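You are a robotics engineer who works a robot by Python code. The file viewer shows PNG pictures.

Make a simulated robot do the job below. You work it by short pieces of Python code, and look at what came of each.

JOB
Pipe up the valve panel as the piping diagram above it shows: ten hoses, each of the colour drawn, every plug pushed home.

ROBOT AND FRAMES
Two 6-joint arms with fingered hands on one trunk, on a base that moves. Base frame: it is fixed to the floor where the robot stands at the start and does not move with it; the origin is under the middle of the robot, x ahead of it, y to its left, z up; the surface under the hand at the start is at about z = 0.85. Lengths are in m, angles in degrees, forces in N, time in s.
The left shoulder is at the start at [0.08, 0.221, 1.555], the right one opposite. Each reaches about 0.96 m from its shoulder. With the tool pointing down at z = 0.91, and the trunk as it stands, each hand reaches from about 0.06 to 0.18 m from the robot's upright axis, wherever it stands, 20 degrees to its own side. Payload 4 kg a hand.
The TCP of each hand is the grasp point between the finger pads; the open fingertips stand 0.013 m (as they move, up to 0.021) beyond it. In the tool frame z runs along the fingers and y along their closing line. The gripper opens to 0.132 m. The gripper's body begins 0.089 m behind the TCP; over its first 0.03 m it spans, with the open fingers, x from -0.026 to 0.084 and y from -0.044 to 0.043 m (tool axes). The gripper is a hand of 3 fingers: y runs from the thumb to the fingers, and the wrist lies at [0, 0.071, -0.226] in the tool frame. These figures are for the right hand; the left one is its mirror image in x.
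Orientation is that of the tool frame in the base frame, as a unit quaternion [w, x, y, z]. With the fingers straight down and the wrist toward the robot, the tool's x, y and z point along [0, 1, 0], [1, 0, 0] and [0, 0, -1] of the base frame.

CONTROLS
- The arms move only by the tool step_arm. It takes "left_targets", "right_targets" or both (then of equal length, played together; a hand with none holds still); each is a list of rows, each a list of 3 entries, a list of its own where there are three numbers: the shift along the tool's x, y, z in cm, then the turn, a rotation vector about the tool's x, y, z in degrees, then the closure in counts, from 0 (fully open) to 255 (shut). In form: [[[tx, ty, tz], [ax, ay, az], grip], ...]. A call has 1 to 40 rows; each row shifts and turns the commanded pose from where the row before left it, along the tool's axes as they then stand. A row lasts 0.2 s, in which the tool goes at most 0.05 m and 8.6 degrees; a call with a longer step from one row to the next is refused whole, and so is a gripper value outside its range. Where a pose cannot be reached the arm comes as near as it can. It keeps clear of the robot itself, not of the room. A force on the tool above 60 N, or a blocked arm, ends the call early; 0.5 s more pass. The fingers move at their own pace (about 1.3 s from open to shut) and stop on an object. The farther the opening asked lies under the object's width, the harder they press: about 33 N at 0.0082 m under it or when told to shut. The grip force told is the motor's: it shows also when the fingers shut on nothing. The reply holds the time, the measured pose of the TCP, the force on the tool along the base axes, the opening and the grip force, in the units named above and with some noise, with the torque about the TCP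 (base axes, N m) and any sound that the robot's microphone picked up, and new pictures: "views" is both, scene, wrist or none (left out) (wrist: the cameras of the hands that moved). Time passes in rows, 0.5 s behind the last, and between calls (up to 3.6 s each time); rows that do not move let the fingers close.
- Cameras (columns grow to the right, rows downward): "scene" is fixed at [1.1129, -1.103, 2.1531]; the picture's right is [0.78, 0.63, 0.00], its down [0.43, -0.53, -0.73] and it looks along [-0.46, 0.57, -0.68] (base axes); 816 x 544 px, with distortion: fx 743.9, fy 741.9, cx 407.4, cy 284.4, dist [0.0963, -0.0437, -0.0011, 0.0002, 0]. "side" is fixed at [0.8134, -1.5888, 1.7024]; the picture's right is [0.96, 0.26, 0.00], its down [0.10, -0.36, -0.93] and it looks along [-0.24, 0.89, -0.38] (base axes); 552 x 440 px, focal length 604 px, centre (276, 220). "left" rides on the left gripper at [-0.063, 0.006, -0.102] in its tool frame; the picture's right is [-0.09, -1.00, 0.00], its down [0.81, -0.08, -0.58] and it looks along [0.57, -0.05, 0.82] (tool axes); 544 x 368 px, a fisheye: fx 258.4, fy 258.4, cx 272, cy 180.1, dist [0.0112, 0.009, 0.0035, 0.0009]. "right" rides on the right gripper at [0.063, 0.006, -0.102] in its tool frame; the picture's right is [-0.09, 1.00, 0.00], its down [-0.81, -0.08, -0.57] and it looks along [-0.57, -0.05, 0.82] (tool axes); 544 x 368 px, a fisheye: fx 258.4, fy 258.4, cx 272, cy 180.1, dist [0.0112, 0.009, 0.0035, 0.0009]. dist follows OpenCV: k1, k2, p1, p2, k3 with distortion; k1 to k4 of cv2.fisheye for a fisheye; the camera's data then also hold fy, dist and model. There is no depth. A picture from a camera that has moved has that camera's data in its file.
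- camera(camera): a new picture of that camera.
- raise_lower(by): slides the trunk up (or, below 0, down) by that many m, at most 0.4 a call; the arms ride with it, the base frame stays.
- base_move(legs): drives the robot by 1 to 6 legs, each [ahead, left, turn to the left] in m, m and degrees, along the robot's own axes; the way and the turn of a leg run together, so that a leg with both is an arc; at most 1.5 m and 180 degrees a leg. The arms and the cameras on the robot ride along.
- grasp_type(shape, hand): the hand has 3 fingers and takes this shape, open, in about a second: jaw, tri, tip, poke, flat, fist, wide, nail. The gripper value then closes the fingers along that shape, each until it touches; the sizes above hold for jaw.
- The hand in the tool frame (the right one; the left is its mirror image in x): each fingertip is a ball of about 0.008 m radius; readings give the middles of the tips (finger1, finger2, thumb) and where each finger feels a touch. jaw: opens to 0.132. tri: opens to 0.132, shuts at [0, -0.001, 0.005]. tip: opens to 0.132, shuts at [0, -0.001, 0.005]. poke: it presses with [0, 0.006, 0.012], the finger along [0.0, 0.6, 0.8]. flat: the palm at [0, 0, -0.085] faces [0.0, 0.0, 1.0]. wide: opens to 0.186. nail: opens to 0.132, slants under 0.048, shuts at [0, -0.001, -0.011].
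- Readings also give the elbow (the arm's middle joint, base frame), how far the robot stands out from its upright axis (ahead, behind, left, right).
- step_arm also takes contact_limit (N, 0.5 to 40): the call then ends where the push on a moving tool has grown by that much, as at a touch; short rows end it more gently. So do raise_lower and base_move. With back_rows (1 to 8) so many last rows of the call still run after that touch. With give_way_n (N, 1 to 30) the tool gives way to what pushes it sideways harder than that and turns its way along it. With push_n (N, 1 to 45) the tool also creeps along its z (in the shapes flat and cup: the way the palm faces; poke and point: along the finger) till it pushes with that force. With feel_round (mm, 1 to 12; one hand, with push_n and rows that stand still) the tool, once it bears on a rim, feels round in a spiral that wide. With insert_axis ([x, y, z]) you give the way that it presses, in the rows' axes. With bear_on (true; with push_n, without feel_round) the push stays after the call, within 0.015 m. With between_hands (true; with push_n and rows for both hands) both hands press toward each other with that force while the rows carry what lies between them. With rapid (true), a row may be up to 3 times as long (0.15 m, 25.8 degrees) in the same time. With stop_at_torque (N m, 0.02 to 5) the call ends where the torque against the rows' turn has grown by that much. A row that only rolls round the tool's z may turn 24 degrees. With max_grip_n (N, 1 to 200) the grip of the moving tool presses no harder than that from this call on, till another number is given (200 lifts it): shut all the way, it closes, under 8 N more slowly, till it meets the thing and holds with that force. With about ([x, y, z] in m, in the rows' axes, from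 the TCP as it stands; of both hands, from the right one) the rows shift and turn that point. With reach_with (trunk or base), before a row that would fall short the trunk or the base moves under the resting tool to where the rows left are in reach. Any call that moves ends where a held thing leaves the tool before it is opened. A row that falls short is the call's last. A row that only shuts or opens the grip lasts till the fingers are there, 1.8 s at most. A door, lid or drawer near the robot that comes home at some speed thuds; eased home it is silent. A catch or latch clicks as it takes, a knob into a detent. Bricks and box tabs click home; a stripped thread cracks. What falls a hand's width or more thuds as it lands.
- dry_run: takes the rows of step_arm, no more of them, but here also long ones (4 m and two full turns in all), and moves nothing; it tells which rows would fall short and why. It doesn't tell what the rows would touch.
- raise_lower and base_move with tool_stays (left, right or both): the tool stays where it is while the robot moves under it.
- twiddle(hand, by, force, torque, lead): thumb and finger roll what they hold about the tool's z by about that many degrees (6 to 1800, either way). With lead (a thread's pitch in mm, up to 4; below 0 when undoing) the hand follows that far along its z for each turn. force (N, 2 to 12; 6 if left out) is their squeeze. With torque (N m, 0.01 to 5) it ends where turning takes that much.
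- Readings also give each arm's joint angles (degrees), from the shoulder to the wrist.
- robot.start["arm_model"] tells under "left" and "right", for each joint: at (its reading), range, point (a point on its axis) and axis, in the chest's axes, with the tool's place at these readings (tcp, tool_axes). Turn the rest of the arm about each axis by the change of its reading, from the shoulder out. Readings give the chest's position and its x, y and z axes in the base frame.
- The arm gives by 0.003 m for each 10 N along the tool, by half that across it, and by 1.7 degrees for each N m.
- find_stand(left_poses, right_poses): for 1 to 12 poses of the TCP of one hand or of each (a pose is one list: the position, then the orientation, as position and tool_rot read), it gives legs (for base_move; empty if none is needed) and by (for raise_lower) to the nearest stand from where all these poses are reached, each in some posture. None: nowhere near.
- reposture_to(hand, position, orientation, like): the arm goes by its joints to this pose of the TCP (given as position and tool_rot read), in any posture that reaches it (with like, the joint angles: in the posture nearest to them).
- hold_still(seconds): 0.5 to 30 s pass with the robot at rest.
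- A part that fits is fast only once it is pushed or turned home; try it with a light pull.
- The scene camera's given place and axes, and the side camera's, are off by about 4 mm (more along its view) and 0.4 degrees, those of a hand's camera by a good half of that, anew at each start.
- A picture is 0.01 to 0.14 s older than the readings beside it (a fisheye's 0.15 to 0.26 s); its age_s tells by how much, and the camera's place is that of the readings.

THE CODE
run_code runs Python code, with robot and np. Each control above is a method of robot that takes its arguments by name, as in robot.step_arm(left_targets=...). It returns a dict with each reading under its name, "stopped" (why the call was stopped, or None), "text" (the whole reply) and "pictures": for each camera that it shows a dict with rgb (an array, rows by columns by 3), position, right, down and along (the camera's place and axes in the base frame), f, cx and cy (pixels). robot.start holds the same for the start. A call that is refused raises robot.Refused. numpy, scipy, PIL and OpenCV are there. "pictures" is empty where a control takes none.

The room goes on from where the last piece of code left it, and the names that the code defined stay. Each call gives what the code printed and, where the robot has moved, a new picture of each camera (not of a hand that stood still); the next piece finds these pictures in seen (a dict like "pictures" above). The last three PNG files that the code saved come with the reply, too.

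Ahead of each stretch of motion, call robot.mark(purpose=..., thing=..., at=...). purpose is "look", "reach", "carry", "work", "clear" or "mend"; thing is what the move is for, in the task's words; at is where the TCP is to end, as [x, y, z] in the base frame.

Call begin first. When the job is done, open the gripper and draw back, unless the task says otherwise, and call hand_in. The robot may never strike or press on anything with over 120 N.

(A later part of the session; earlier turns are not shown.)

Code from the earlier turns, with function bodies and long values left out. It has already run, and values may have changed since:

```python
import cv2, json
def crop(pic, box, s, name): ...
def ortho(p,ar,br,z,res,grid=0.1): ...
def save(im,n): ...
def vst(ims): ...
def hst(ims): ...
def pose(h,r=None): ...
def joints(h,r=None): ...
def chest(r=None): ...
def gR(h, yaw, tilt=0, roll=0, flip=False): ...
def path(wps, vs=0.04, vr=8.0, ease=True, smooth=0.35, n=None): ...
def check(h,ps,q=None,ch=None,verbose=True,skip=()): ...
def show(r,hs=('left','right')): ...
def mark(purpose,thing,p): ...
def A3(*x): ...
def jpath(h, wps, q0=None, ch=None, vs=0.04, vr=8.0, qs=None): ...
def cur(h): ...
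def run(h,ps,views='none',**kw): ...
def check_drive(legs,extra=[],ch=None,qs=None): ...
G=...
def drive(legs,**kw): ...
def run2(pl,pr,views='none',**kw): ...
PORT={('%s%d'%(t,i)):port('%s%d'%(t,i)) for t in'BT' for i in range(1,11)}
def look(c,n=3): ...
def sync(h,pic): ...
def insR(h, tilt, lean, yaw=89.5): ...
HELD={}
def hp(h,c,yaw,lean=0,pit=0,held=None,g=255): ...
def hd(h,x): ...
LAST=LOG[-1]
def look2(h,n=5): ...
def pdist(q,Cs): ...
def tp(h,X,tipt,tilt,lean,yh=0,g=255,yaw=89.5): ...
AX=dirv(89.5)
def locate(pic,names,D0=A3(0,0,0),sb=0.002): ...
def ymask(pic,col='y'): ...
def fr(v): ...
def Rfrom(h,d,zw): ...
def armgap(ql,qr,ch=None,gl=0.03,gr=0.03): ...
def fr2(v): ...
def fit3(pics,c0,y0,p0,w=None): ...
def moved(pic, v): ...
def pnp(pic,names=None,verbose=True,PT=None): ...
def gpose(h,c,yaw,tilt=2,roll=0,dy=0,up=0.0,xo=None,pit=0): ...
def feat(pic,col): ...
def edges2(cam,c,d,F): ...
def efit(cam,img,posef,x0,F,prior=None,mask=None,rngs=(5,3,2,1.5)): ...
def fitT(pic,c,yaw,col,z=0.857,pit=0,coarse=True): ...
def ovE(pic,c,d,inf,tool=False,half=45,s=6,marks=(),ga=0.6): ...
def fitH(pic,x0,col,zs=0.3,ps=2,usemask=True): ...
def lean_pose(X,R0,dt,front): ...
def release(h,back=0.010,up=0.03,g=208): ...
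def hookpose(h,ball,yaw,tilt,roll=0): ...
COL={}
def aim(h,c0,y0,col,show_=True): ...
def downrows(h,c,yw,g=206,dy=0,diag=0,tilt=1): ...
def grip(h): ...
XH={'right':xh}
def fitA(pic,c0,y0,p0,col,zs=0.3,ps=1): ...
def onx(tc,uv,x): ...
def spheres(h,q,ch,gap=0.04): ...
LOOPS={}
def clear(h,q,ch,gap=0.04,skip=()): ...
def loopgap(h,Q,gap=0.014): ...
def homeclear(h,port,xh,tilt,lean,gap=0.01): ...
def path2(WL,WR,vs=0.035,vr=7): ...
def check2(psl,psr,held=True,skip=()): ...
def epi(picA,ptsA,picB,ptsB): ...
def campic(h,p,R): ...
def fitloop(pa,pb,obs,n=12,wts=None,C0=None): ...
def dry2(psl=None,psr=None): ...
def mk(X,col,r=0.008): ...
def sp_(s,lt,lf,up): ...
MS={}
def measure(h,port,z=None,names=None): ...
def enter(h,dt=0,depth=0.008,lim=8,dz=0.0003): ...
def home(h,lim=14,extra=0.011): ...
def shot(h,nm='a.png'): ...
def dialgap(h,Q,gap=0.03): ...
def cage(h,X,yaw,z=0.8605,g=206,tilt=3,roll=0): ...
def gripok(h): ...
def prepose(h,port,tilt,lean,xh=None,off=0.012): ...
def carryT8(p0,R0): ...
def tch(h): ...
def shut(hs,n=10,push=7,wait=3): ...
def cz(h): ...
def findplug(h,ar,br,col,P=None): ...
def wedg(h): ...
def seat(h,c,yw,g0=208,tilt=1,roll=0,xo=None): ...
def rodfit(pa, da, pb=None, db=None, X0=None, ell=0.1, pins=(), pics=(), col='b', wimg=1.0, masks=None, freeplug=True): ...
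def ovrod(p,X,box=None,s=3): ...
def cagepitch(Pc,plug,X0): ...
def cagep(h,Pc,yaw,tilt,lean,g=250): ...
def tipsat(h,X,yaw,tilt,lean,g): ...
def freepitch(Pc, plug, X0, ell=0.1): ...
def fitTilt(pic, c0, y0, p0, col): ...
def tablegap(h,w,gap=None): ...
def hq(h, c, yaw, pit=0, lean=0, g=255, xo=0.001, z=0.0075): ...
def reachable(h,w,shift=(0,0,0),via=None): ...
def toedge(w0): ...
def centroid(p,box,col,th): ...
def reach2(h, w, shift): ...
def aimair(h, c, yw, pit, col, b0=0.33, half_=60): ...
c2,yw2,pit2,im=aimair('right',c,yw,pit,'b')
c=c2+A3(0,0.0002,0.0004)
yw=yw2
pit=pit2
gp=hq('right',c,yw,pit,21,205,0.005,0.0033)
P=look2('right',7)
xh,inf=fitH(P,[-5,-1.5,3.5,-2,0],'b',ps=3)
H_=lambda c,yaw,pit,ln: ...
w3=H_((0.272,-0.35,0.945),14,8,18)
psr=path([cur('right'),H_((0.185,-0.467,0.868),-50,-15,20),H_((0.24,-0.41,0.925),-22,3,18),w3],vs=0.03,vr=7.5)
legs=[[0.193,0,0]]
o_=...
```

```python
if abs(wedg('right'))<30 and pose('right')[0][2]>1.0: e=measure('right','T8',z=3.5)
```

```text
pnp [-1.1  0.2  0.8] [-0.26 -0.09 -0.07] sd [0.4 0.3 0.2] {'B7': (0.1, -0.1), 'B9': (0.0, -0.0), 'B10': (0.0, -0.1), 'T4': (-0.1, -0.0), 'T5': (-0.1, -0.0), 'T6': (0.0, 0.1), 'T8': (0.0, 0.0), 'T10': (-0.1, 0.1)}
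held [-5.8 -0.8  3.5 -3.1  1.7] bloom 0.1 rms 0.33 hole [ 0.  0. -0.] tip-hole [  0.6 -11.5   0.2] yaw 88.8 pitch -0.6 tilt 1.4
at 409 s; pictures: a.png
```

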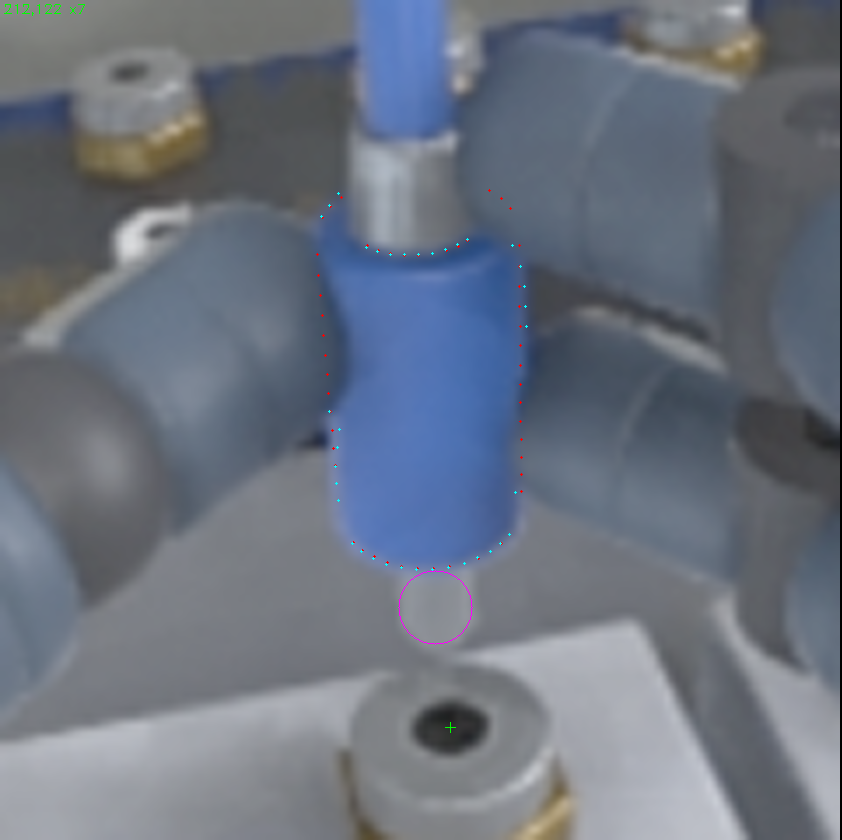

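```python
r=enter('right',dt=0,dz=0.0008); tch('right')
if MS['right']['got']>0.004: r=home('right'); tch('right')
```

```text
enter: depth 5.2 F [ 1.3 -6.6  1.3] M [-0.04 -0.01  0.  ]  None
right gap 0.0088 gf 17.9 touch [[0.0096, 0.0048, 0.0055], [-0.0114, 0.0057, 0.004], [-0.0002, -0.0064, 0.0039]] [3, -11, 11]
right gap 8.8 gf 17.9 tips [[11.5, 5.1], [12.2, 5.3], [-12.9, 2.6]] d [[-2.4, -6.7, 0.4], [0.5, -6.5, -1.3], [-0.3, 6.5, 1.3]]  
home: depth 12.9 F [ 3.  -8.1  2.8] M [-0.04  0.04  0.02] stopped HEARD snap
right gap 0.0099 gf 19.8 touch [[0.0101, 0.0053, 0.0044], [-0.0109, 0.0063, 0.004], [0.0003, -0.0073, 0.0039]] [-6, -12, 0]
right gap 9.9 gf 19.8 tips [[11.5, 5.1], [12.2, 5.3], [-12.5, 3.9]] d [[-1.9, -6.2, -0.7], [1.0, -5.9, -1.3], [0.0, 5.2, 0.0]] snap stopped in row 8 (right hand): the force on the tool changed by as much as was asked; the commanded pose now lies on the row's line, as far along as the tool got
at 413 s; pictures: scene, right, side
```

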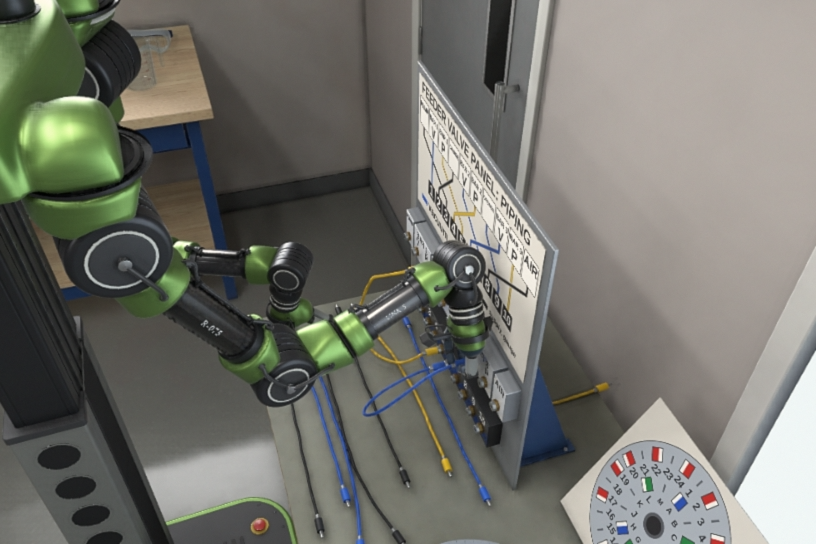

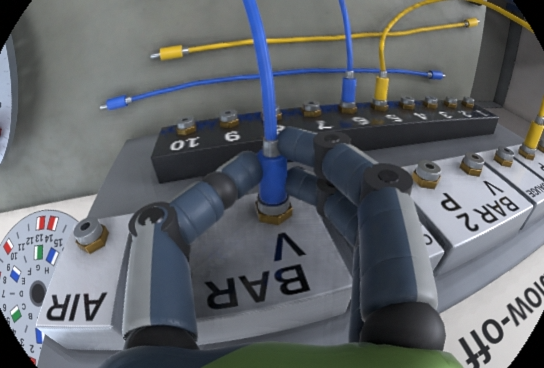

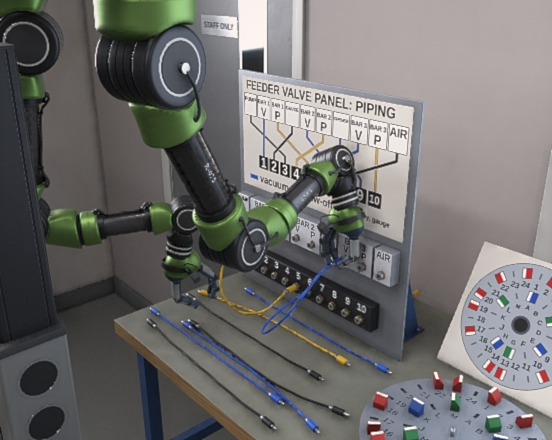

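```python
S1=look('scene',5); D1=look('side',5); P=look2('right',5); L=look2('left',5)
def uloop(p1,p2,ell=0.1,pics=(),col='b',X0=None):
    A_=PORT[p1]-0.036*AX; B_=PORT[p2]-0.036*AX; M_=(A_+B_)/2
    X0=np.array([A_,A_+A3(0,-0.1,-0.015),M_+A3(0,-0.18,-0.04),B_+A3(0,-0.1,-0.02),B_]) if X0 is None else X0
    return rodfit(A_,-AX,B_,-AX,X0,ell=ell,pics=pics,col=col)
Xp=uloop('B6','T8'); Xi=uloop('B6','T8',pics=(S1,D1,P),X0=Xp)
print(np.c_[Xp,Xi][::2].round(3))
save(vst([hst([ovrod(S1,Xp,s=5),ovrod(D1,Xp,s=5),ovrod(P,Xp,(220,0,380,160),3)]),hst([ovrod(S1,Xi,s=5),ovrod(D1,Xi,s=5),ovrod(P,Xi,(220,0,380,160),3)])]),'a.png')
pt,Rt=P['tcp']; xh,inf=fitH(P,XH['right'],'b'); crop(G(P['rgb']),(220,130,330,240),7,'b.png')
```

```text
[[ 0.016 -0.078  0.933  0.016 -0.078  0.933]
 [ 0.018 -0.116  0.922  0.015 -0.117  0.924]
 [ 0.028 -0.15   0.903  0.015 -0.153  0.907]
 [ 0.049 -0.18   0.887  0.032 -0.189  0.902]
 [ 0.081 -0.203  0.886  0.06  -0.216  0.907]
 [ 0.115 -0.213  0.905  0.093 -0.23   0.923]
 [ 0.138 -0.209  0.937  0.12  -0.224  0.951]
 [ 0.148 -0.194  0.972  0.127 -0.207  0.986]
 [ 0.149 -0.173  1.006  0.132 -0.183  1.018]
 [ 0.144 -0.147  1.037  0.135 -0.152  1.043]
 [ 0.138 -0.117  1.061  0.135 -0.117  1.063]
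 [ 0.134 -0.079  1.074  0.134 -0.079  1.074]]
at 413 s; pictures: a.png, b.png
```

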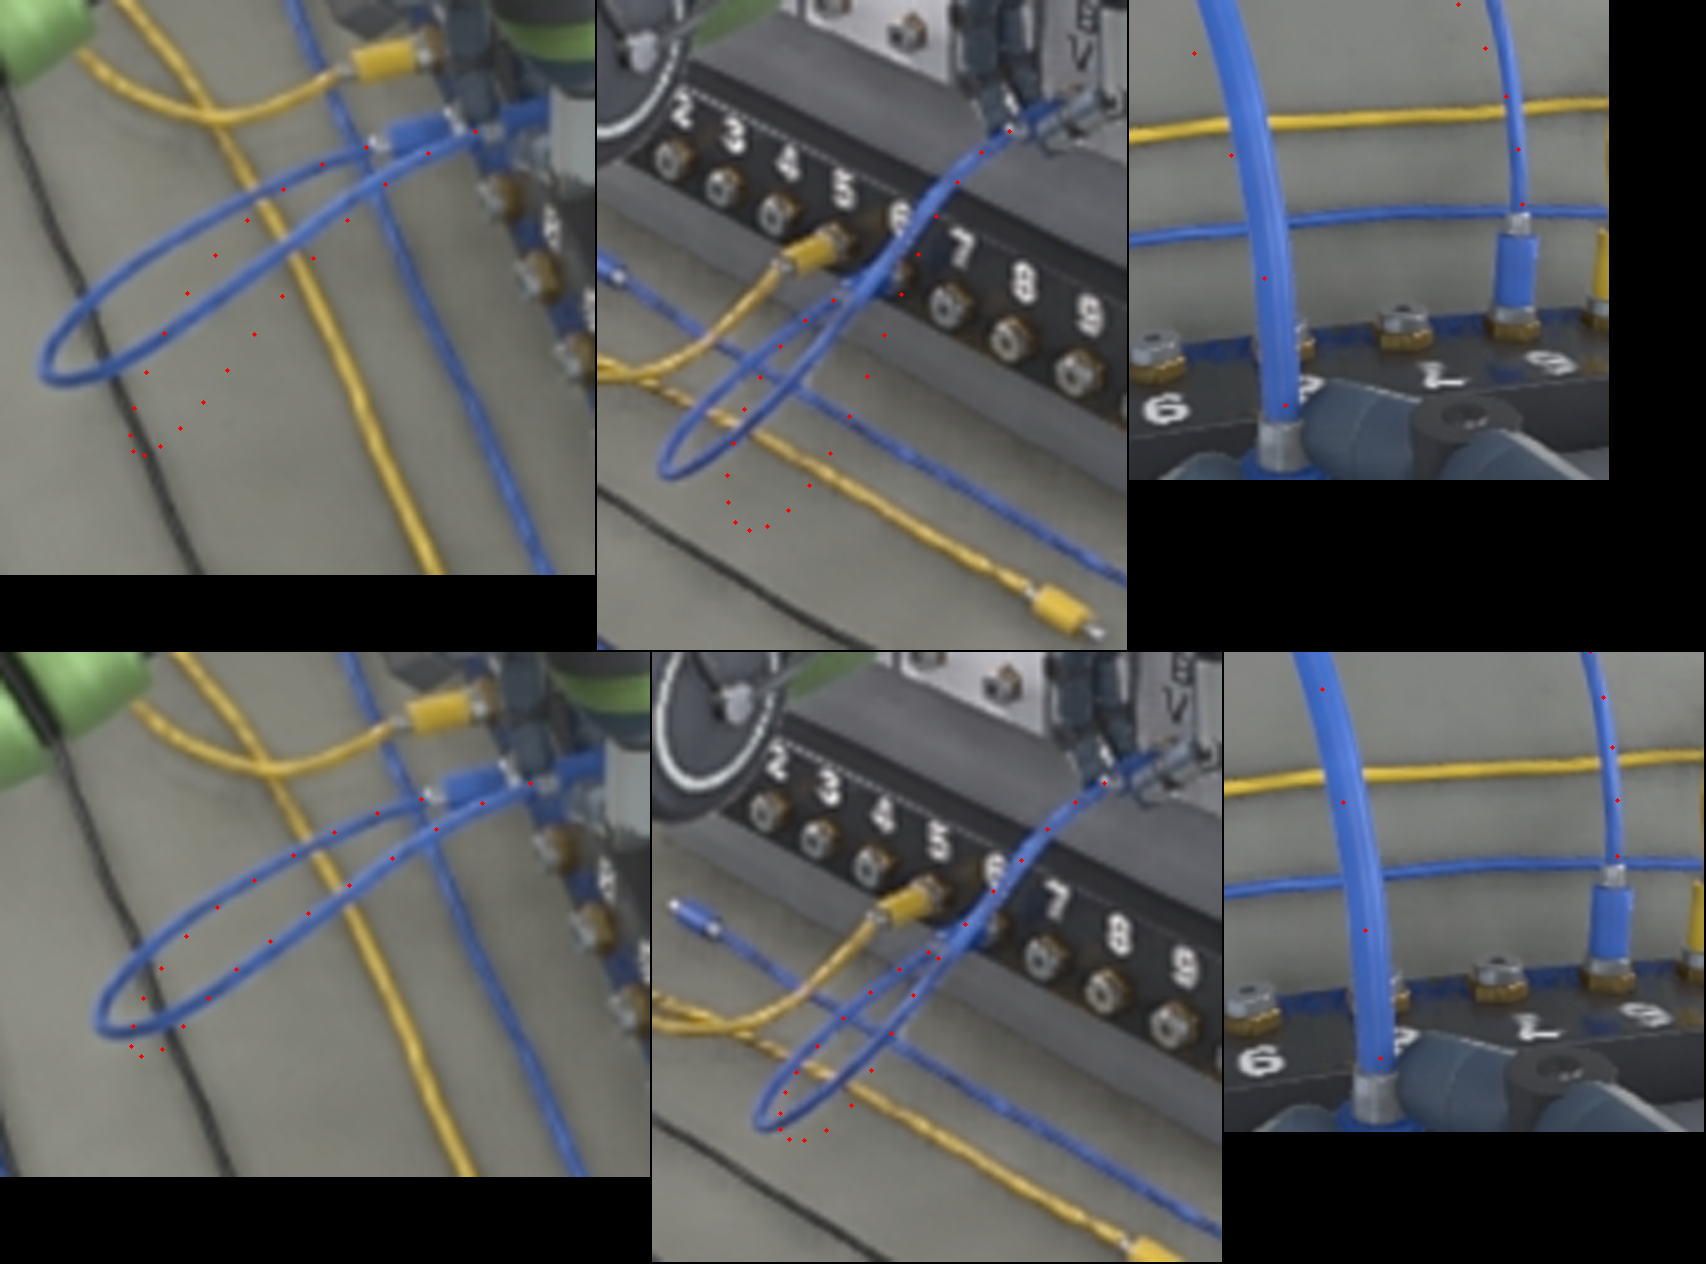

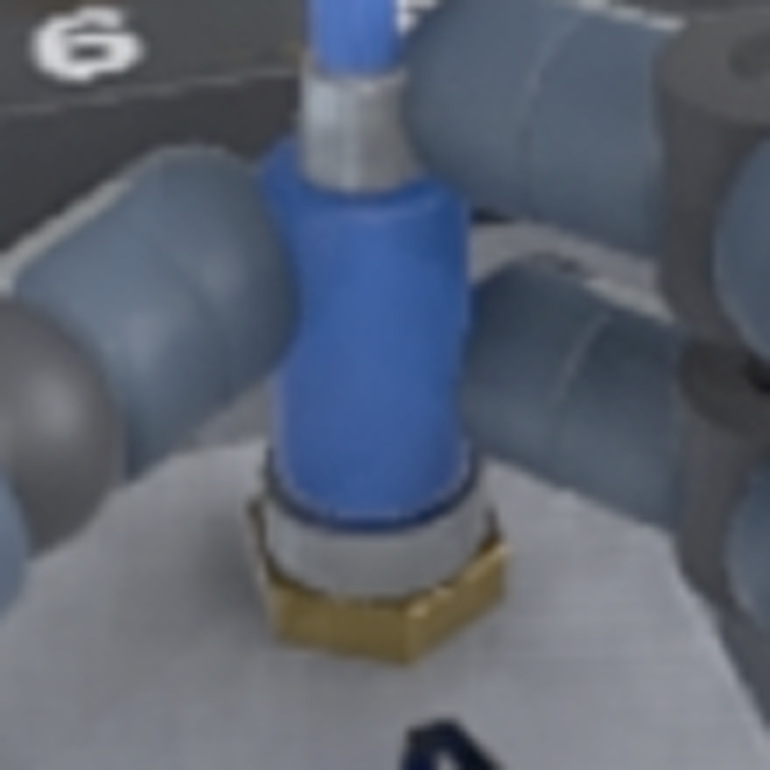

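```python
import inspect
LOOPS['h8']=Xi
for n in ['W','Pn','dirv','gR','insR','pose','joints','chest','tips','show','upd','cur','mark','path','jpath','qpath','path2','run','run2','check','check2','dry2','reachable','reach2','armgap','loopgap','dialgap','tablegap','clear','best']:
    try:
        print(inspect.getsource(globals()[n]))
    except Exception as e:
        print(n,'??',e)
```

```text
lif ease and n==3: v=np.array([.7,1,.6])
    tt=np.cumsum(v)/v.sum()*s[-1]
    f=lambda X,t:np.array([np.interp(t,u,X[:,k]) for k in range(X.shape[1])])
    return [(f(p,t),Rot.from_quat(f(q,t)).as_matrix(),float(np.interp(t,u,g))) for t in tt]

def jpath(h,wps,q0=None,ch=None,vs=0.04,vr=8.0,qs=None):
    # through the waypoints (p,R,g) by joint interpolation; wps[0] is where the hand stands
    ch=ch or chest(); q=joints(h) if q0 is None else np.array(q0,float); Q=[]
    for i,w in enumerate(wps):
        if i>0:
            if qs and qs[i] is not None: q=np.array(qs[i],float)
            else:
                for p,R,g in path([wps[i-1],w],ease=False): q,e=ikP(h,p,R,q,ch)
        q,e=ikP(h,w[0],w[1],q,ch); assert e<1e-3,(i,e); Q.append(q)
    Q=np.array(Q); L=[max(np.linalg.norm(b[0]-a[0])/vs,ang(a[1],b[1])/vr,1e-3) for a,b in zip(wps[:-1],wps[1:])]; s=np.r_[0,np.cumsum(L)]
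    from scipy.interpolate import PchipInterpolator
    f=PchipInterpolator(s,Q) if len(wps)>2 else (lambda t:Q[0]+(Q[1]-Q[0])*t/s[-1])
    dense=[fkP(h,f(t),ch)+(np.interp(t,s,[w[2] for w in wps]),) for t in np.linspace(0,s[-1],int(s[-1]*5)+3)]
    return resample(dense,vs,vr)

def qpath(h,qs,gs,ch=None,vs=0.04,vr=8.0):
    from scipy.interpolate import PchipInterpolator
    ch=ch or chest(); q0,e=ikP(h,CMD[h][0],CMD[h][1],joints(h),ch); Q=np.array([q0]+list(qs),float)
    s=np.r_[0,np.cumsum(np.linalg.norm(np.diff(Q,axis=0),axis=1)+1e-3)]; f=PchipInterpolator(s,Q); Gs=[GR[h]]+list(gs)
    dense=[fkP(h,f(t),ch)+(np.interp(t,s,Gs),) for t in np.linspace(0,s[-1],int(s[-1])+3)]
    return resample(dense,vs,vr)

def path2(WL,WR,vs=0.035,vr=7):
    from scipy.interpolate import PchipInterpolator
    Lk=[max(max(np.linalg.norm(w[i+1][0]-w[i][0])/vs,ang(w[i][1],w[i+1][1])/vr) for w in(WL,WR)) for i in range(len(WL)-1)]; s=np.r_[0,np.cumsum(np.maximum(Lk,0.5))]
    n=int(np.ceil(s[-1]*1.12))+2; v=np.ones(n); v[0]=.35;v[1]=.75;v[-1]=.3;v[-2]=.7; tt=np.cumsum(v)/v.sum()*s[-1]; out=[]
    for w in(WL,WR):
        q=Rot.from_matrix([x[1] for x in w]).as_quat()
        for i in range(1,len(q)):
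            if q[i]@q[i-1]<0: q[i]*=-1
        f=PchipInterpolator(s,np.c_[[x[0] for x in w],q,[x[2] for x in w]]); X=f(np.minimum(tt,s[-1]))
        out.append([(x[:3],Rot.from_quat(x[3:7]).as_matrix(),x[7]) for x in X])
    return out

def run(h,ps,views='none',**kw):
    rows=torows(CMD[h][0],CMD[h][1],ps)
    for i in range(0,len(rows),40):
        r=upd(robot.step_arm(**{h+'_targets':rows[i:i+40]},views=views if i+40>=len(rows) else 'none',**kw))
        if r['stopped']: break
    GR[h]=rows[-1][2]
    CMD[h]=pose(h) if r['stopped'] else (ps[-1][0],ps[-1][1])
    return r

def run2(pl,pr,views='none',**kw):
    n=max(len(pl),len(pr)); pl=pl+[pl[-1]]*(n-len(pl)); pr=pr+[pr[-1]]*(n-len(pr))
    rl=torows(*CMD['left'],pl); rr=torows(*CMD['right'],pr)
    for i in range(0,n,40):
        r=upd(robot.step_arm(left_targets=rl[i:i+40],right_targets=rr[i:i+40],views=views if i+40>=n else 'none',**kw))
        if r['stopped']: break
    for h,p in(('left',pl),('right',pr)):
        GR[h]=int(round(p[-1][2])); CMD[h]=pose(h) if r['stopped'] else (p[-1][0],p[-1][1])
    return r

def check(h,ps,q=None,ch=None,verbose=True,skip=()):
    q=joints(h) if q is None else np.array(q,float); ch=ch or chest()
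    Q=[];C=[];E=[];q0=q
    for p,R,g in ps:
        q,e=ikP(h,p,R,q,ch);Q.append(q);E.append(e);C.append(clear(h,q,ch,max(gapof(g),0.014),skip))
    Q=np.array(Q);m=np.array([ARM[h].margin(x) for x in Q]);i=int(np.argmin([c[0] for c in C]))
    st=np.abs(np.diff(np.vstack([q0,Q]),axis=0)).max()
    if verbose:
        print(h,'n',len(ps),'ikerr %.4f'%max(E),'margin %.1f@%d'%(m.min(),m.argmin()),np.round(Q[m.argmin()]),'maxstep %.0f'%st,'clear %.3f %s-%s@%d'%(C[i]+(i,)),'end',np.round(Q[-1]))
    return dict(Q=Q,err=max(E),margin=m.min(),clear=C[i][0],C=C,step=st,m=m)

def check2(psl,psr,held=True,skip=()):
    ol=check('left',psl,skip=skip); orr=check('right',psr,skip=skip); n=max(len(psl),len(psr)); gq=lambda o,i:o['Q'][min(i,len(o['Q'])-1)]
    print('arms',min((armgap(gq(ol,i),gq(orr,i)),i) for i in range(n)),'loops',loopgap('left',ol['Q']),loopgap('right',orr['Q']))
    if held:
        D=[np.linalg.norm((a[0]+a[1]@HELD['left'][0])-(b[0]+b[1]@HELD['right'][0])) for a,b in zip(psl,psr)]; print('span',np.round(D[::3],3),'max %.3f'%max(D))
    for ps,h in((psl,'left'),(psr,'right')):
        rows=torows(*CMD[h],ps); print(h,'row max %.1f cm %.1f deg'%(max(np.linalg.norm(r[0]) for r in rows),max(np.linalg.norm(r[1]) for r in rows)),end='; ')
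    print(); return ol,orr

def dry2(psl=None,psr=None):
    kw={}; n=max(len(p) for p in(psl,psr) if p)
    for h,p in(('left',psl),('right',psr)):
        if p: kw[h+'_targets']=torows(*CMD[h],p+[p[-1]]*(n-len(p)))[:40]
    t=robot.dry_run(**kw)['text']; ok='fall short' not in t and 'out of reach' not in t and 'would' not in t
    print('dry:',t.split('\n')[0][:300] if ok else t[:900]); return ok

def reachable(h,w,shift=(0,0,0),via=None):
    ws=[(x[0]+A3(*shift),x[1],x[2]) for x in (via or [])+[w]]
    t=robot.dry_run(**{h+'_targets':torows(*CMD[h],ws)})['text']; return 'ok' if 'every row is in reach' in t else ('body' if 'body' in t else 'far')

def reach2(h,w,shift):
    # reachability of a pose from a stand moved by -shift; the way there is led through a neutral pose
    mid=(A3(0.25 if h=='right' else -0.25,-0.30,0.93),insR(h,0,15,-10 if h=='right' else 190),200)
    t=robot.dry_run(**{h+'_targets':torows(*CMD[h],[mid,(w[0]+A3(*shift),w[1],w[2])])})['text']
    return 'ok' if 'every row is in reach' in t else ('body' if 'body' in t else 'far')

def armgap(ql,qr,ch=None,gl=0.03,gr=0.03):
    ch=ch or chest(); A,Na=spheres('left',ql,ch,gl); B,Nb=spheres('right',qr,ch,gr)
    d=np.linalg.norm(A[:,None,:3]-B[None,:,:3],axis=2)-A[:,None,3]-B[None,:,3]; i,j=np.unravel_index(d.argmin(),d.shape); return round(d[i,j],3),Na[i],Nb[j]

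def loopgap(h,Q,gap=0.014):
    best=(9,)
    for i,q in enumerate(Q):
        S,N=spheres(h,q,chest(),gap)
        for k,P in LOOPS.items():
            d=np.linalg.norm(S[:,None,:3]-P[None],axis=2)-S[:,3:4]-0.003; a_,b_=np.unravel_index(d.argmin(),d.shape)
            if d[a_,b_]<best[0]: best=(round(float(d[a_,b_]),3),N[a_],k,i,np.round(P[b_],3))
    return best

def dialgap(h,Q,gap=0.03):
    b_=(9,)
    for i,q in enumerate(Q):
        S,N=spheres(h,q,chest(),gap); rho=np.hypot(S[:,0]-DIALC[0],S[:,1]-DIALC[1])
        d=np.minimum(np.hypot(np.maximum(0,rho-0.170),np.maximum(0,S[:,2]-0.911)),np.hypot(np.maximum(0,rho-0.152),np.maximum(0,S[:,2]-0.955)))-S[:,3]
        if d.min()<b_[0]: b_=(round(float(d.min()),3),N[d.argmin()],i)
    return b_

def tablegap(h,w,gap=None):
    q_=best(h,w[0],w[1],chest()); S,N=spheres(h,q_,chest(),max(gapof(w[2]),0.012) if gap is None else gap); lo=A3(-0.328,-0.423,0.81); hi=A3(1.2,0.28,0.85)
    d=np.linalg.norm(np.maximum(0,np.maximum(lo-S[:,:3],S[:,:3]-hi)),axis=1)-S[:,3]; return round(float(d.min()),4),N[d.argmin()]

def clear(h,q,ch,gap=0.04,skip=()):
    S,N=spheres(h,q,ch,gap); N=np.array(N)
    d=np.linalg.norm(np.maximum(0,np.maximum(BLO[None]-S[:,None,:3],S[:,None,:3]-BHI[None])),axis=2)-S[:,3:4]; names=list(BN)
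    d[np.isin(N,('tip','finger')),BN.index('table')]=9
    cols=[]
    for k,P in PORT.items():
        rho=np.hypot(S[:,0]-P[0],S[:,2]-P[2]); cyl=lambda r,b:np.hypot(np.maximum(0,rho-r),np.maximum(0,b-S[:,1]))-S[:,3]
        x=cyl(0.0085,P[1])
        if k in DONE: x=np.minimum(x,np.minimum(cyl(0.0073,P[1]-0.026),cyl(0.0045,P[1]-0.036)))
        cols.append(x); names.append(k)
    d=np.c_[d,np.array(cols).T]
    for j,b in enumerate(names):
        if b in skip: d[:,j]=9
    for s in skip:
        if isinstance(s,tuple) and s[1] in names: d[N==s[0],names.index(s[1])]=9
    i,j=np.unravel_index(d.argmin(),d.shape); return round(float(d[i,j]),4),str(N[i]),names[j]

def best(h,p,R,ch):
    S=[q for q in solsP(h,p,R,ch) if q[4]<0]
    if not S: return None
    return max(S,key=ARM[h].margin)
at 413 s; pictures: none, as the robot has not moved
```

```python
show(LAST)
S1=look('scene',5); D1=look('side',5)
save(cv2.resize(G(S1['rgb'],0.8),None,fx=1.6,fy=1.6,interpolation=cv2.INTER_CUBIC),'a.png')
save(cv2.resize(G(D1['rgb'],0.8),None,fx=2,fy=2,interpolation=cv2.INTER_CUBIC),'b.png')
save(ortho(S1,(-0.40,0.45),(-0.48,0.32),0.855,0.0007),'c.png')
```

```text
left p [-0.1015 -0.2843  0.9632] F [ 0.637  -0.0654  0.    ] M [0.0366 0.0355 0.    ] gap 0.0306 gf 0.0 q [ -28.7  -15.5  109.3    0.4 -108.3   15.4]
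right p [ 0.1356 -0.0618  1.0778] F [ 2.9533 -8.09    2.8   ] M [-0.0355  0.0366  0.02  ] gap 0.0099 gf 19.8 q [ -10.4   20.6   87.   -28.7 -108.5  -89.8]
t 413.0 chest [-0.0048 -0.6448  1.585 ] {'stopped': "stopped in row 8 (right hand): the force on the tool changed by as much as was asked; the commanded pose now lies on the row's line, as far along as the tool got", 'right_touch': [[0.0101, 0.0053, 0.0044], [-0.0109, 0.0063, 0.004], [0.0003, -0.0073, 0.0039]], "right joints allow a turn about the tool's z of": [10.0, -80.0], 'heard': 'snap', 'stopped in row 8 (right hand)': "the force on the tool changed by as much as was asked; the commanded pose now lies on the row's line, as far along as the tool got"}
at 413 s; pictures: a.png, b.png, c.png
```

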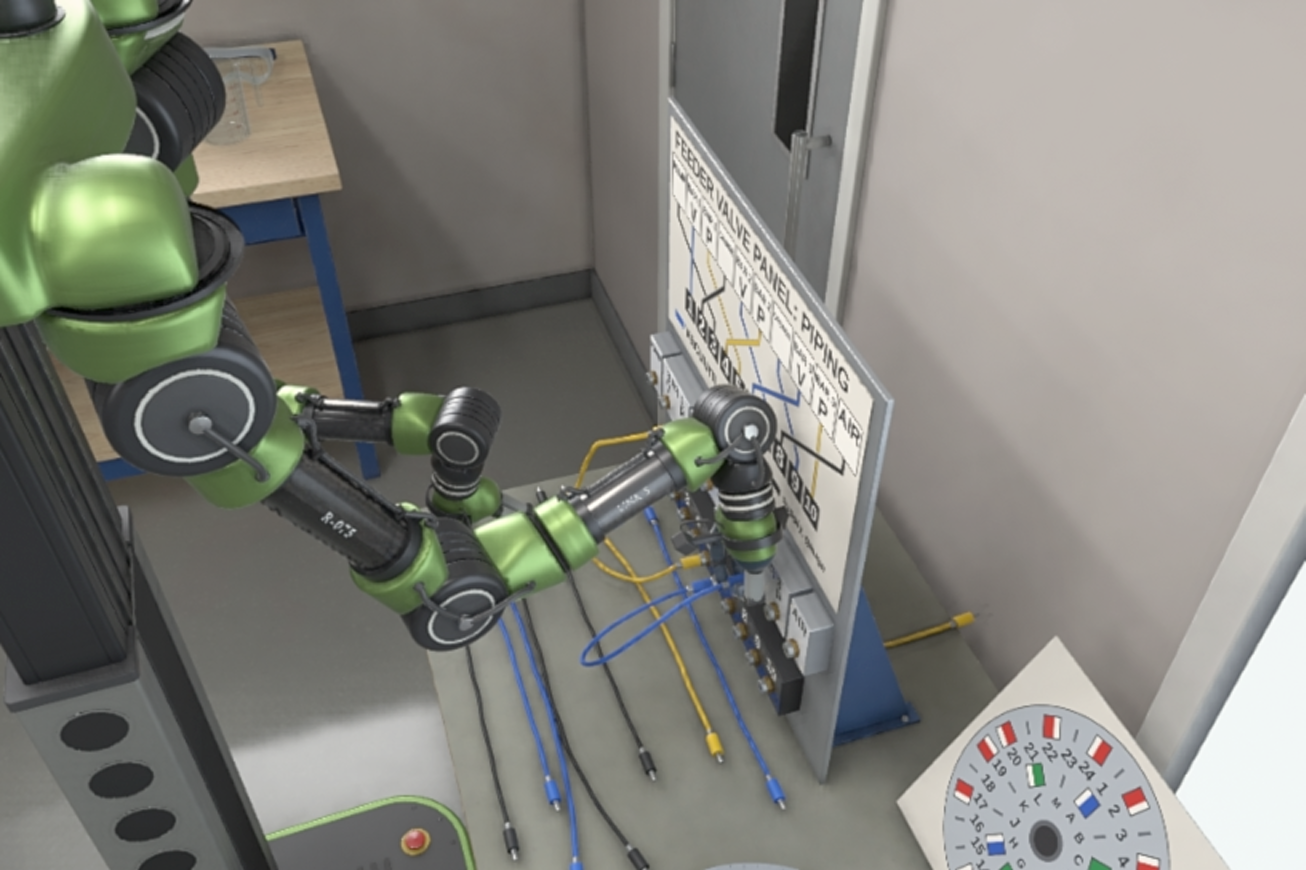

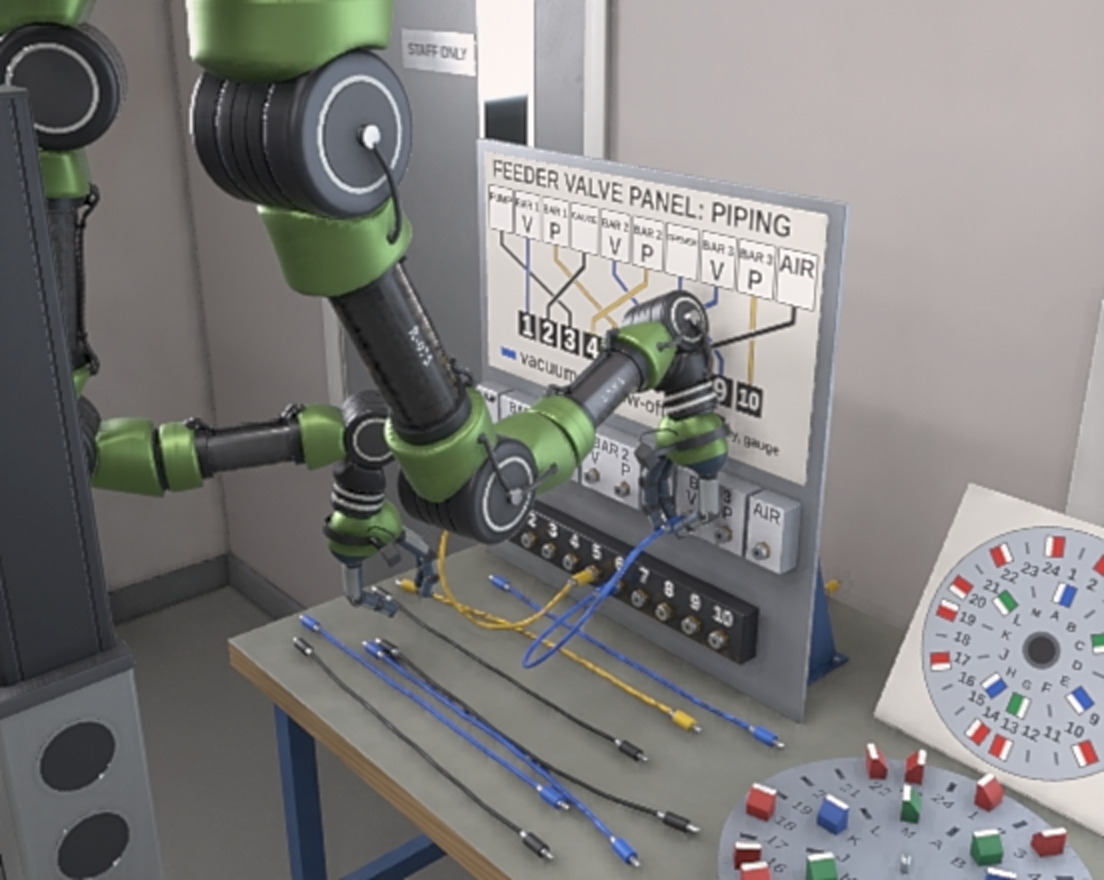

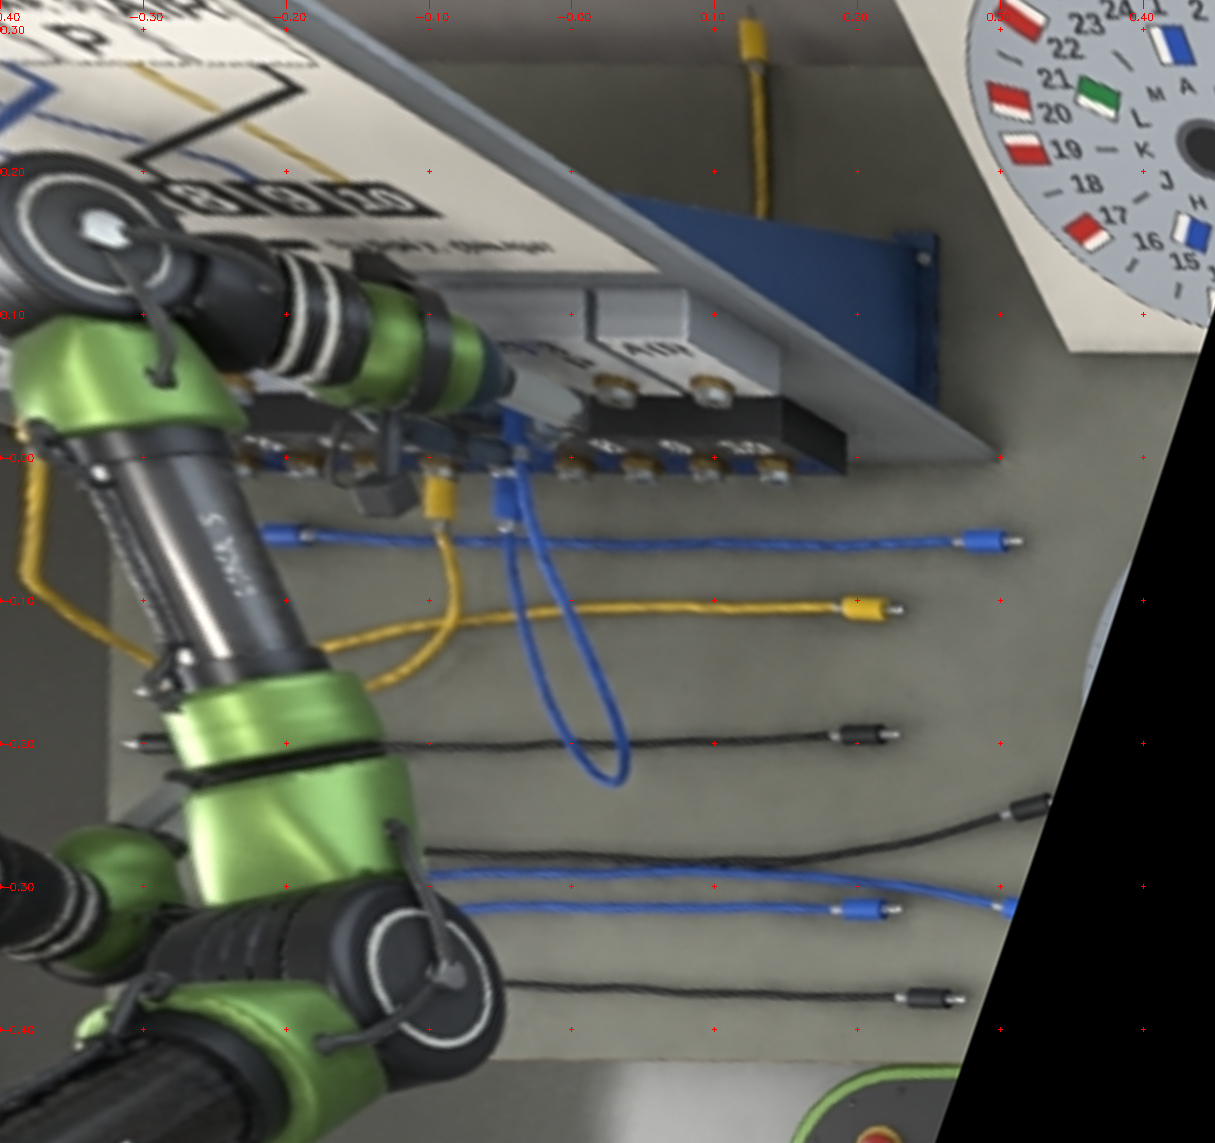

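```python
COL['left']=COL['right']='y'
for nm,ar,br in (('R',(0.16,0.25),(-0.14,-0.08)),):
    print(findplug('right',ar,br,'y',P=None) if False else '')
Xi=rodfit(PORT['B6']-0.036*AX,-AX,PORT['T8']-0.036*AX,-AX,Xi,ell=0.125,pics=(S1,D1),col='b',wimg=0.6)
print(np.round(Xi[::2],3))
save(hst([ovrod(S1,Xi,s=4),ovrod(D1,Xi,s=4)]),'a.png')
print(np.round(LOOPS['h3'][::2],3))
rel,wp=release('right',back=0.012,up=0.022,g=208)
hk=hookpose('right',A3(0.201,-0.086,0.8612),88,15)
hov=(hk[0]+A3(0,-0.004,0.03),hk[1],255)
mid=(A3(0.205,-0.105,1.085),insR('right',8,8,86),215)
mid2=(A3(0.212,-0.11,0.98),insR('right',13,2,87),245)
psr=rel+path(wp+[mid,mid2,hov],vs=0.035)
gl=gpose('left',A3(-0.282,-0.160,0.857),202,1,-3,up=0.03)
psl=[cur('left')]*2+path([cur('left'),(A3(-0.24,-0.26,0.95),gR('left',190,1,0),200),(gl[0],gl[1],205)],vs=0.03,vr=6)
LOOPS['h8']=Xi
ol,orr=check2(psl,psr,held=False,skip=('T8',)); dry2(psl,psr)
print(loopgap('right',orr['Q'][5:],0.024))
```

```text
[[ 0.016 -0.078  0.933]
 [ 0.015 -0.117  0.924]
 [ 0.017 -0.155  0.911]
 [ 0.029 -0.192  0.906]
 [ 0.053 -0.223  0.912]
 [ 0.085 -0.236  0.931]
 [ 0.112 -0.229  0.959]
 [ 0.129 -0.209  0.99 ]
 [ 0.137 -0.183  1.019]
 [ 0.139 -0.152  1.044]
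 [ 0.137 -0.118  1.064]
 [ 0.134 -0.079  1.074]]
[[-0.145 -0.075  1.074]
 [-0.148 -0.087  1.07 ]
 [-0.153 -0.099  1.067]
 [-0.159 -0.111  1.064]
 [-0.165 -0.123  1.06 ]
 [-0.171 -0.133  1.054]
 [-0.175 -0.141  1.046]
 [-0.177 -0.148  1.035]
 [-0.176 -0.153  1.023]
 [-0.175 -0.159  1.01 ]
 [-0.174 -0.164  0.997]
 [-0.173 -0.169  0.985]
 [-0.172 -0.175  0.972]
 [-0.17  -0.179  0.96 ]
 [-0.166 -0.183  0.947]
 [-0.162 -0.185  0.935]
 [-0.156 -0.186  0.923]
 [-0.15  -0.186  0.911]
 [-0.144 -0.184  0.899]
 [-0.136 -0.18   0.889]
 [-0.129 -0.175  0.879]
 [-0.121 -0.167  0.871]
 [-0.113 -0.158  0.866]
 [-0.105 -0.148  0.862]
 [-0.096 -0.139  0.861]
 [-0.086 -0.13   0.863]
 [-0.077 -0.122  0.868]
 [-0.068 -0.115  0.875]
 [-0.059 -0.108  0.883]
 [-0.052 -0.102  0.893]
 [-0.046 -0.095  0.903]
 [-0.039 -0.089  0.913]
 [-0.034 -0.082  0.924]
 [-0.028 -0.076  0.933]]
left n 15 ikerr 0.0000 margin -13.6@8 [   0.   -1.   92.    5. -129.    9.] maxstep 7 clear 0.017 wrist-topblk@14 end [   8.   18.   58.    8. -112.   14.]
right n 14 ikerr 0.0000 margin 3.7@4 [  -9.   18.   93.  -30. -111.  -92.] maxstep 8 clear 0.009 finger-topblk@0 end [-10.  11.  67. -43. -78. -63.]
arms ((np.float64(0.132), 'wrist', 'elbow'), 0) loops (0.01, 'cam', 'h3', 12, array([-0.176, -0.153,  1.023])) (-0.006, 'flange', 'h8', 13, array([ 0.137, -0.118,  1.064]))
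left row max 2.7 cm 5.4 deg; right row max 3.2 cm 4.8 deg; 
dry: left hand would fall short: row 5, 6, 7, 8, 9, 10 (row 5: joint 5 at its end (1 is at the shoulder); short by 0.004 m and 1.0 degrees; another posture of the arm reaches the last pose; with reach_with the robot looks for a place from which the rows are in reach)
left fingertips at the last pose, as now bent (base frame): [[0.225, -0.153, 0.886], [0.201, -0.147, 0.886], [0.204, -0.198, 0.885]]
right fingertips at the last pose, as now bent (base frame): [[0.646, -0.373, 0.892], [0.658, -0.353, 0.899], [0.671, -0.377, 0.897]]
(-0.006, 'flange', 'h8', 8, array([ 0.137, -0.118,  1.064]))
at 413 s; pictures: scene, side, a.png
```

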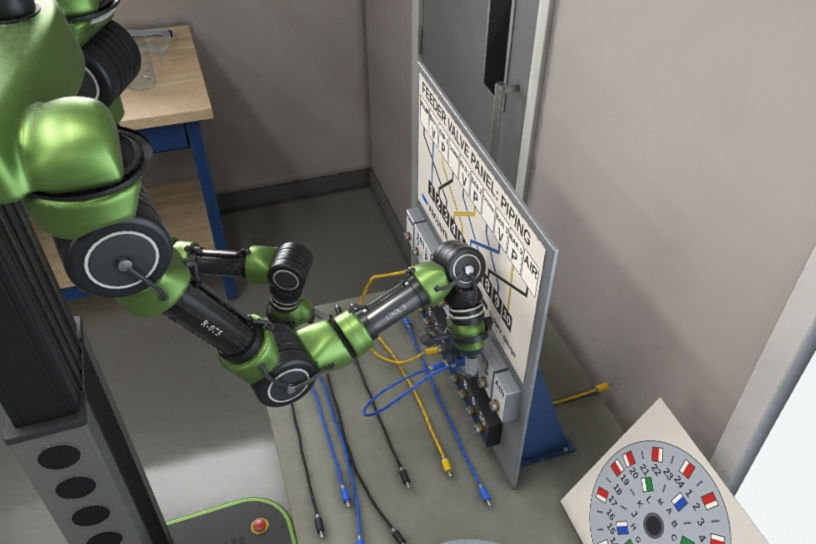

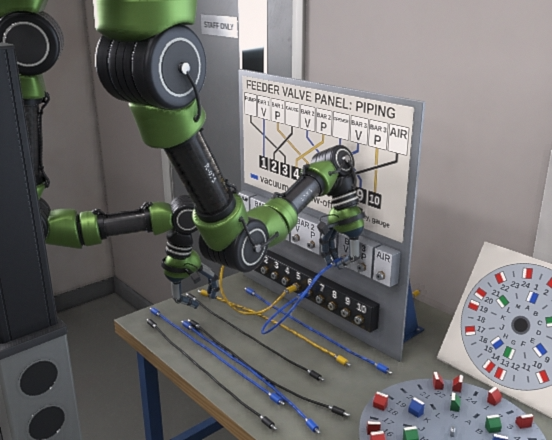

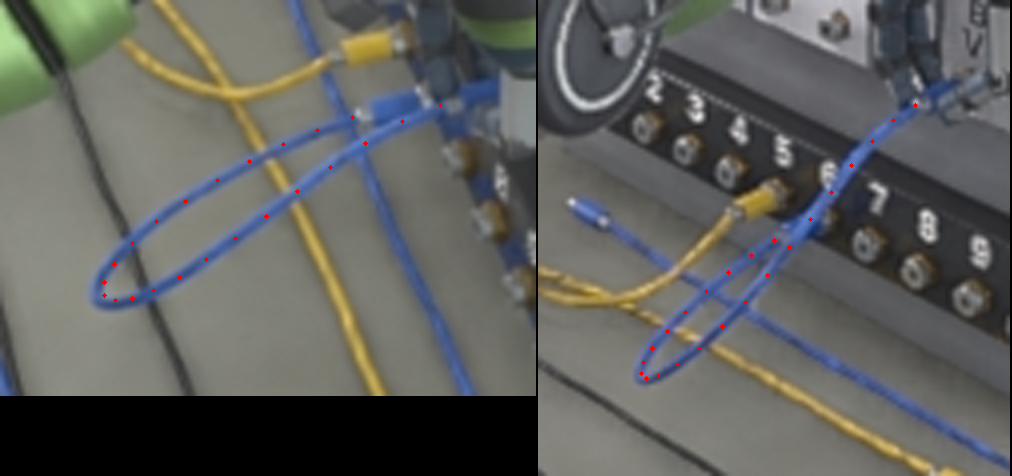

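```python
hk=hookpose('right',A3(0.202,-0.086,0.8612),88,15,7)
hov=(hk[0]+A3(0,-0.002,0.028),hk[1],255)
mid=(A3(0.200,-0.100,1.085),insR('right',9,13,86),212)
mid2=(A3(0.212,-0.098,0.985),insR('right',15,10,87),245)
psr=rel+path(wp+[mid,mid2,hov],vs=0.035)
psl=[cur('left')]*2+jpath('left',[cur('left'),(A3(-0.255,-0.235,0.945),insR('left',1,16,186),200),(gl[0],gl[1],205)],vs=0.03,vr=6)
ol,orr=check2(psl,psr,held=False,skip=('T8',)); dry2(psl,psr)
print([loopgap('right',orr['Q'][i:i+1],0.024)[:2] for i in range(3,len(psr))])
print([c[0] for c in orr['C']])
o=check('right',[hk,(hk[0]+A3(0,-0.065,0),hk[1],255)],q=orr['Q'][-1]); print(loopgap('right',o['Q']))
```

```text
left n 14 ikerr 0.0000 margin -0.9@8 [   4.   -5.   97.    0. -116.    2.] maxstep 10 clear 0.017 wrist-topblk@13 end [   8.   18.   58.    8. -112.   14.]
right n 14 ikerr 0.0000 margin 3.8@4 [  -9.   18.   93.  -29. -111.  -91.] maxstep 8 clear 0.009 finger-topblk@0 end [ -6.  10.  69. -36. -74. -67.]
arms ((np.float64(0.132), 'wrist', 'elbow'), 0) loops (0.016, 'cam', 'h3', 11, array([-0.176, -0.156,  1.016])) (-0.001, 'wrist', 'h8', 13, array([ 0.137, -0.118,  1.064]))
left row max 2.7 cm 5.5 deg; right row max 3.1 cm 5.1 deg; 
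dry: every row is in reach
[(0.009, 'tip'), (0.014, 'tip'), (0.017, 'tip'), (0.032, 'finger'), (0.026, 'finger'), (0.024, 'finger'), (0.032, 'finger'), (0.042, 'hand'), (0.03, 'wrist'), (0.008, 'wrist'), (-0.001, 'wrist')]
[0.0091, 0.0093, 0.0093, 0.0146, 0.0247, 0.0357, 0.0339, 0.0349, 0.0406, 0.0437, 0.0301, 0.0196, 0.0176, 0.0183]
right n 2 ikerr 0.0000 margin 42.1@1 [ -7.   2.  75. -37. -73. -64.] maxstep 14 clear 0.010 wrist-T8@0 end [ -7.   2.  75. -37. -73. -64.]
(-0.024, 'wrist', 'h8', 0, array([ 0.138, -0.135,  1.055]))
at 413 s; pictures: scene, side
```

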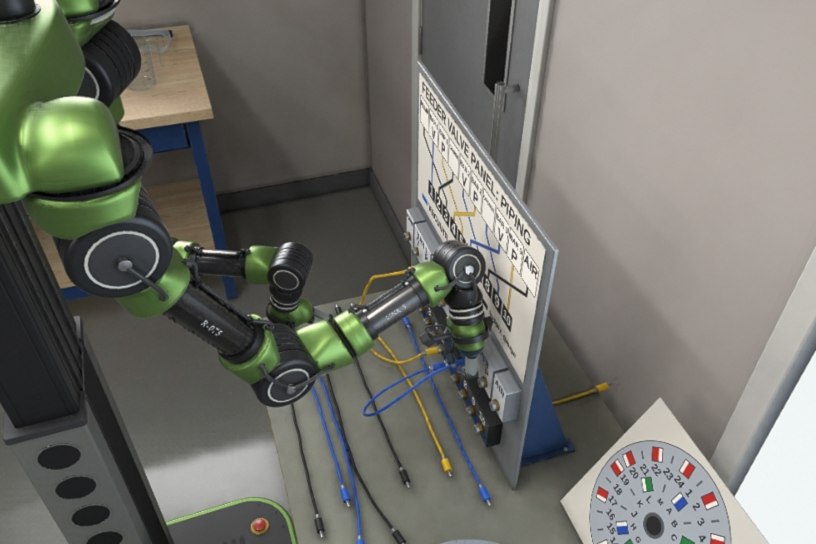

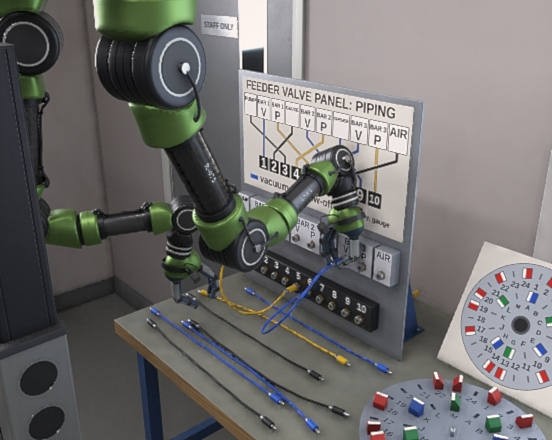

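```python
def balls(h,w):
    sx=1 if h=='right' else -1
    return w[0]+np.array([[sx*0.012,0.0075,0.0055],[-sx*0.012,0.0075,0.0055],[0,-0.009,0.0045]])@w[1].T
hk=hookpose('right',A3(0.200,-0.086,0.8625),88,17,19); print(balls('right',hk))
hov=(hk[0]+A3(0,-0.002,0.028),hk[1],255)
mid=(A3(0.200,-0.100,1.085),insR('right',9,15,86),212)
mid2=(A3(0.212,-0.098,0.985),insR('right',15,18,87),245)
psr=rel+path(wp+[mid,mid2,hov],vs=0.035)
psl=[cur('left')]*2+jpath('left',[cur('left'),(A3(-0.258,-0.232,0.942),insR('left',1,19,186),200),(gl[0],gl[1],205)],vs=0.03,vr=6)
ol,orr=check2(psl,psr,held=False,skip=('T8',)); ok=dry2(psl,psr)
o=check('right',[hk,(hk[0]+A3(0,-0.065,0),hk[1],255)],q=orr['Q'][-1]); lg=loopgap('right',o['Q']); print(lg)
if ok and lg[0]>0 and orr['clear']>0.005 and o['clear']>0.005 and ol['margin']>0:
    mark('clear','blue hose seated in BAR 3 V',wp[1][0]); 
    r=run2(psl[:3],psr[:3]); 
    mark('reach','yellow hose for BAR 2 P',hov[0])
    r=run2(psl[3:],psr[3:],views='wrist'); show(r)
```

```text
[[ 0.2    -0.086   0.8625]
 [ 0.2031 -0.0631  0.8691]
 [ 0.2174 -0.0754  0.8613]]
left n 14 ikerr 0.0000 margin 2.7@8 [   4.   -6.   97.   -0. -112.    2.] maxstep 10 clear 0.017 wrist-topblk@13 end [   8.   18.   58.    8. -112.   14.]
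right n 14 ikerr 0.0000 margin 3.9@4 [  -9.   18.   93.  -29. -111.  -91.] maxstep 7 clear 0.009 finger-topblk@0 end [  0.   8.  72. -24. -69. -73.]
arms ((np.float64(0.132), 'wrist', 'elbow'), 0) loops (0.017, 'cam', 'h3', 11, array([-0.176, -0.156,  1.016])) (0.003, 'tip', 'h8', 0, array([ 0.134, -0.079,  1.074]))
left row max 2.8 cm 5.7 deg; right row max 3.1 cm 5.3 deg; 
dry: every row is in reach
right n 2 ikerr 0.0000 margin 49.1@1 [  0.  -1.  77. -24. -66. -71.] maxstep 13 clear 0.023 finger-B10@0 end [  0.  -1.  77. -24. -66. -71.]
(0.011, 'wrist', 'h8', 0, array([ 0.138, -0.135,  1.055]))
left p [-0.2798 -0.1586  0.89  ] F [-0.2765  0.0598 -0.7   ] M [-0.0198 -0.0247  0.    ] gap 0.0264 gf 0.1 q [   7.8   17.5   58.8    7.7 -112.6   14.3]
right p [ 0.2074 -0.078   0.897 ] F [0.7509 0.127  0.    ] M [ 0.0247 -0.0198 -0.04  ] gap 0.0 gf 20.3 q [  0.1   7.2  73.4 -23.8 -68.9 -72.2]
t 418.3 chest [-0.0058 -0.6438  1.584 ] {'stopped': None, "left joints allow a turn about the tool's z of": [190.0, -160.0], "right joints allow a turn about the tool's z of": [270.0, -70.0]}
at 418 s; pictures: scene, right, left, side
```

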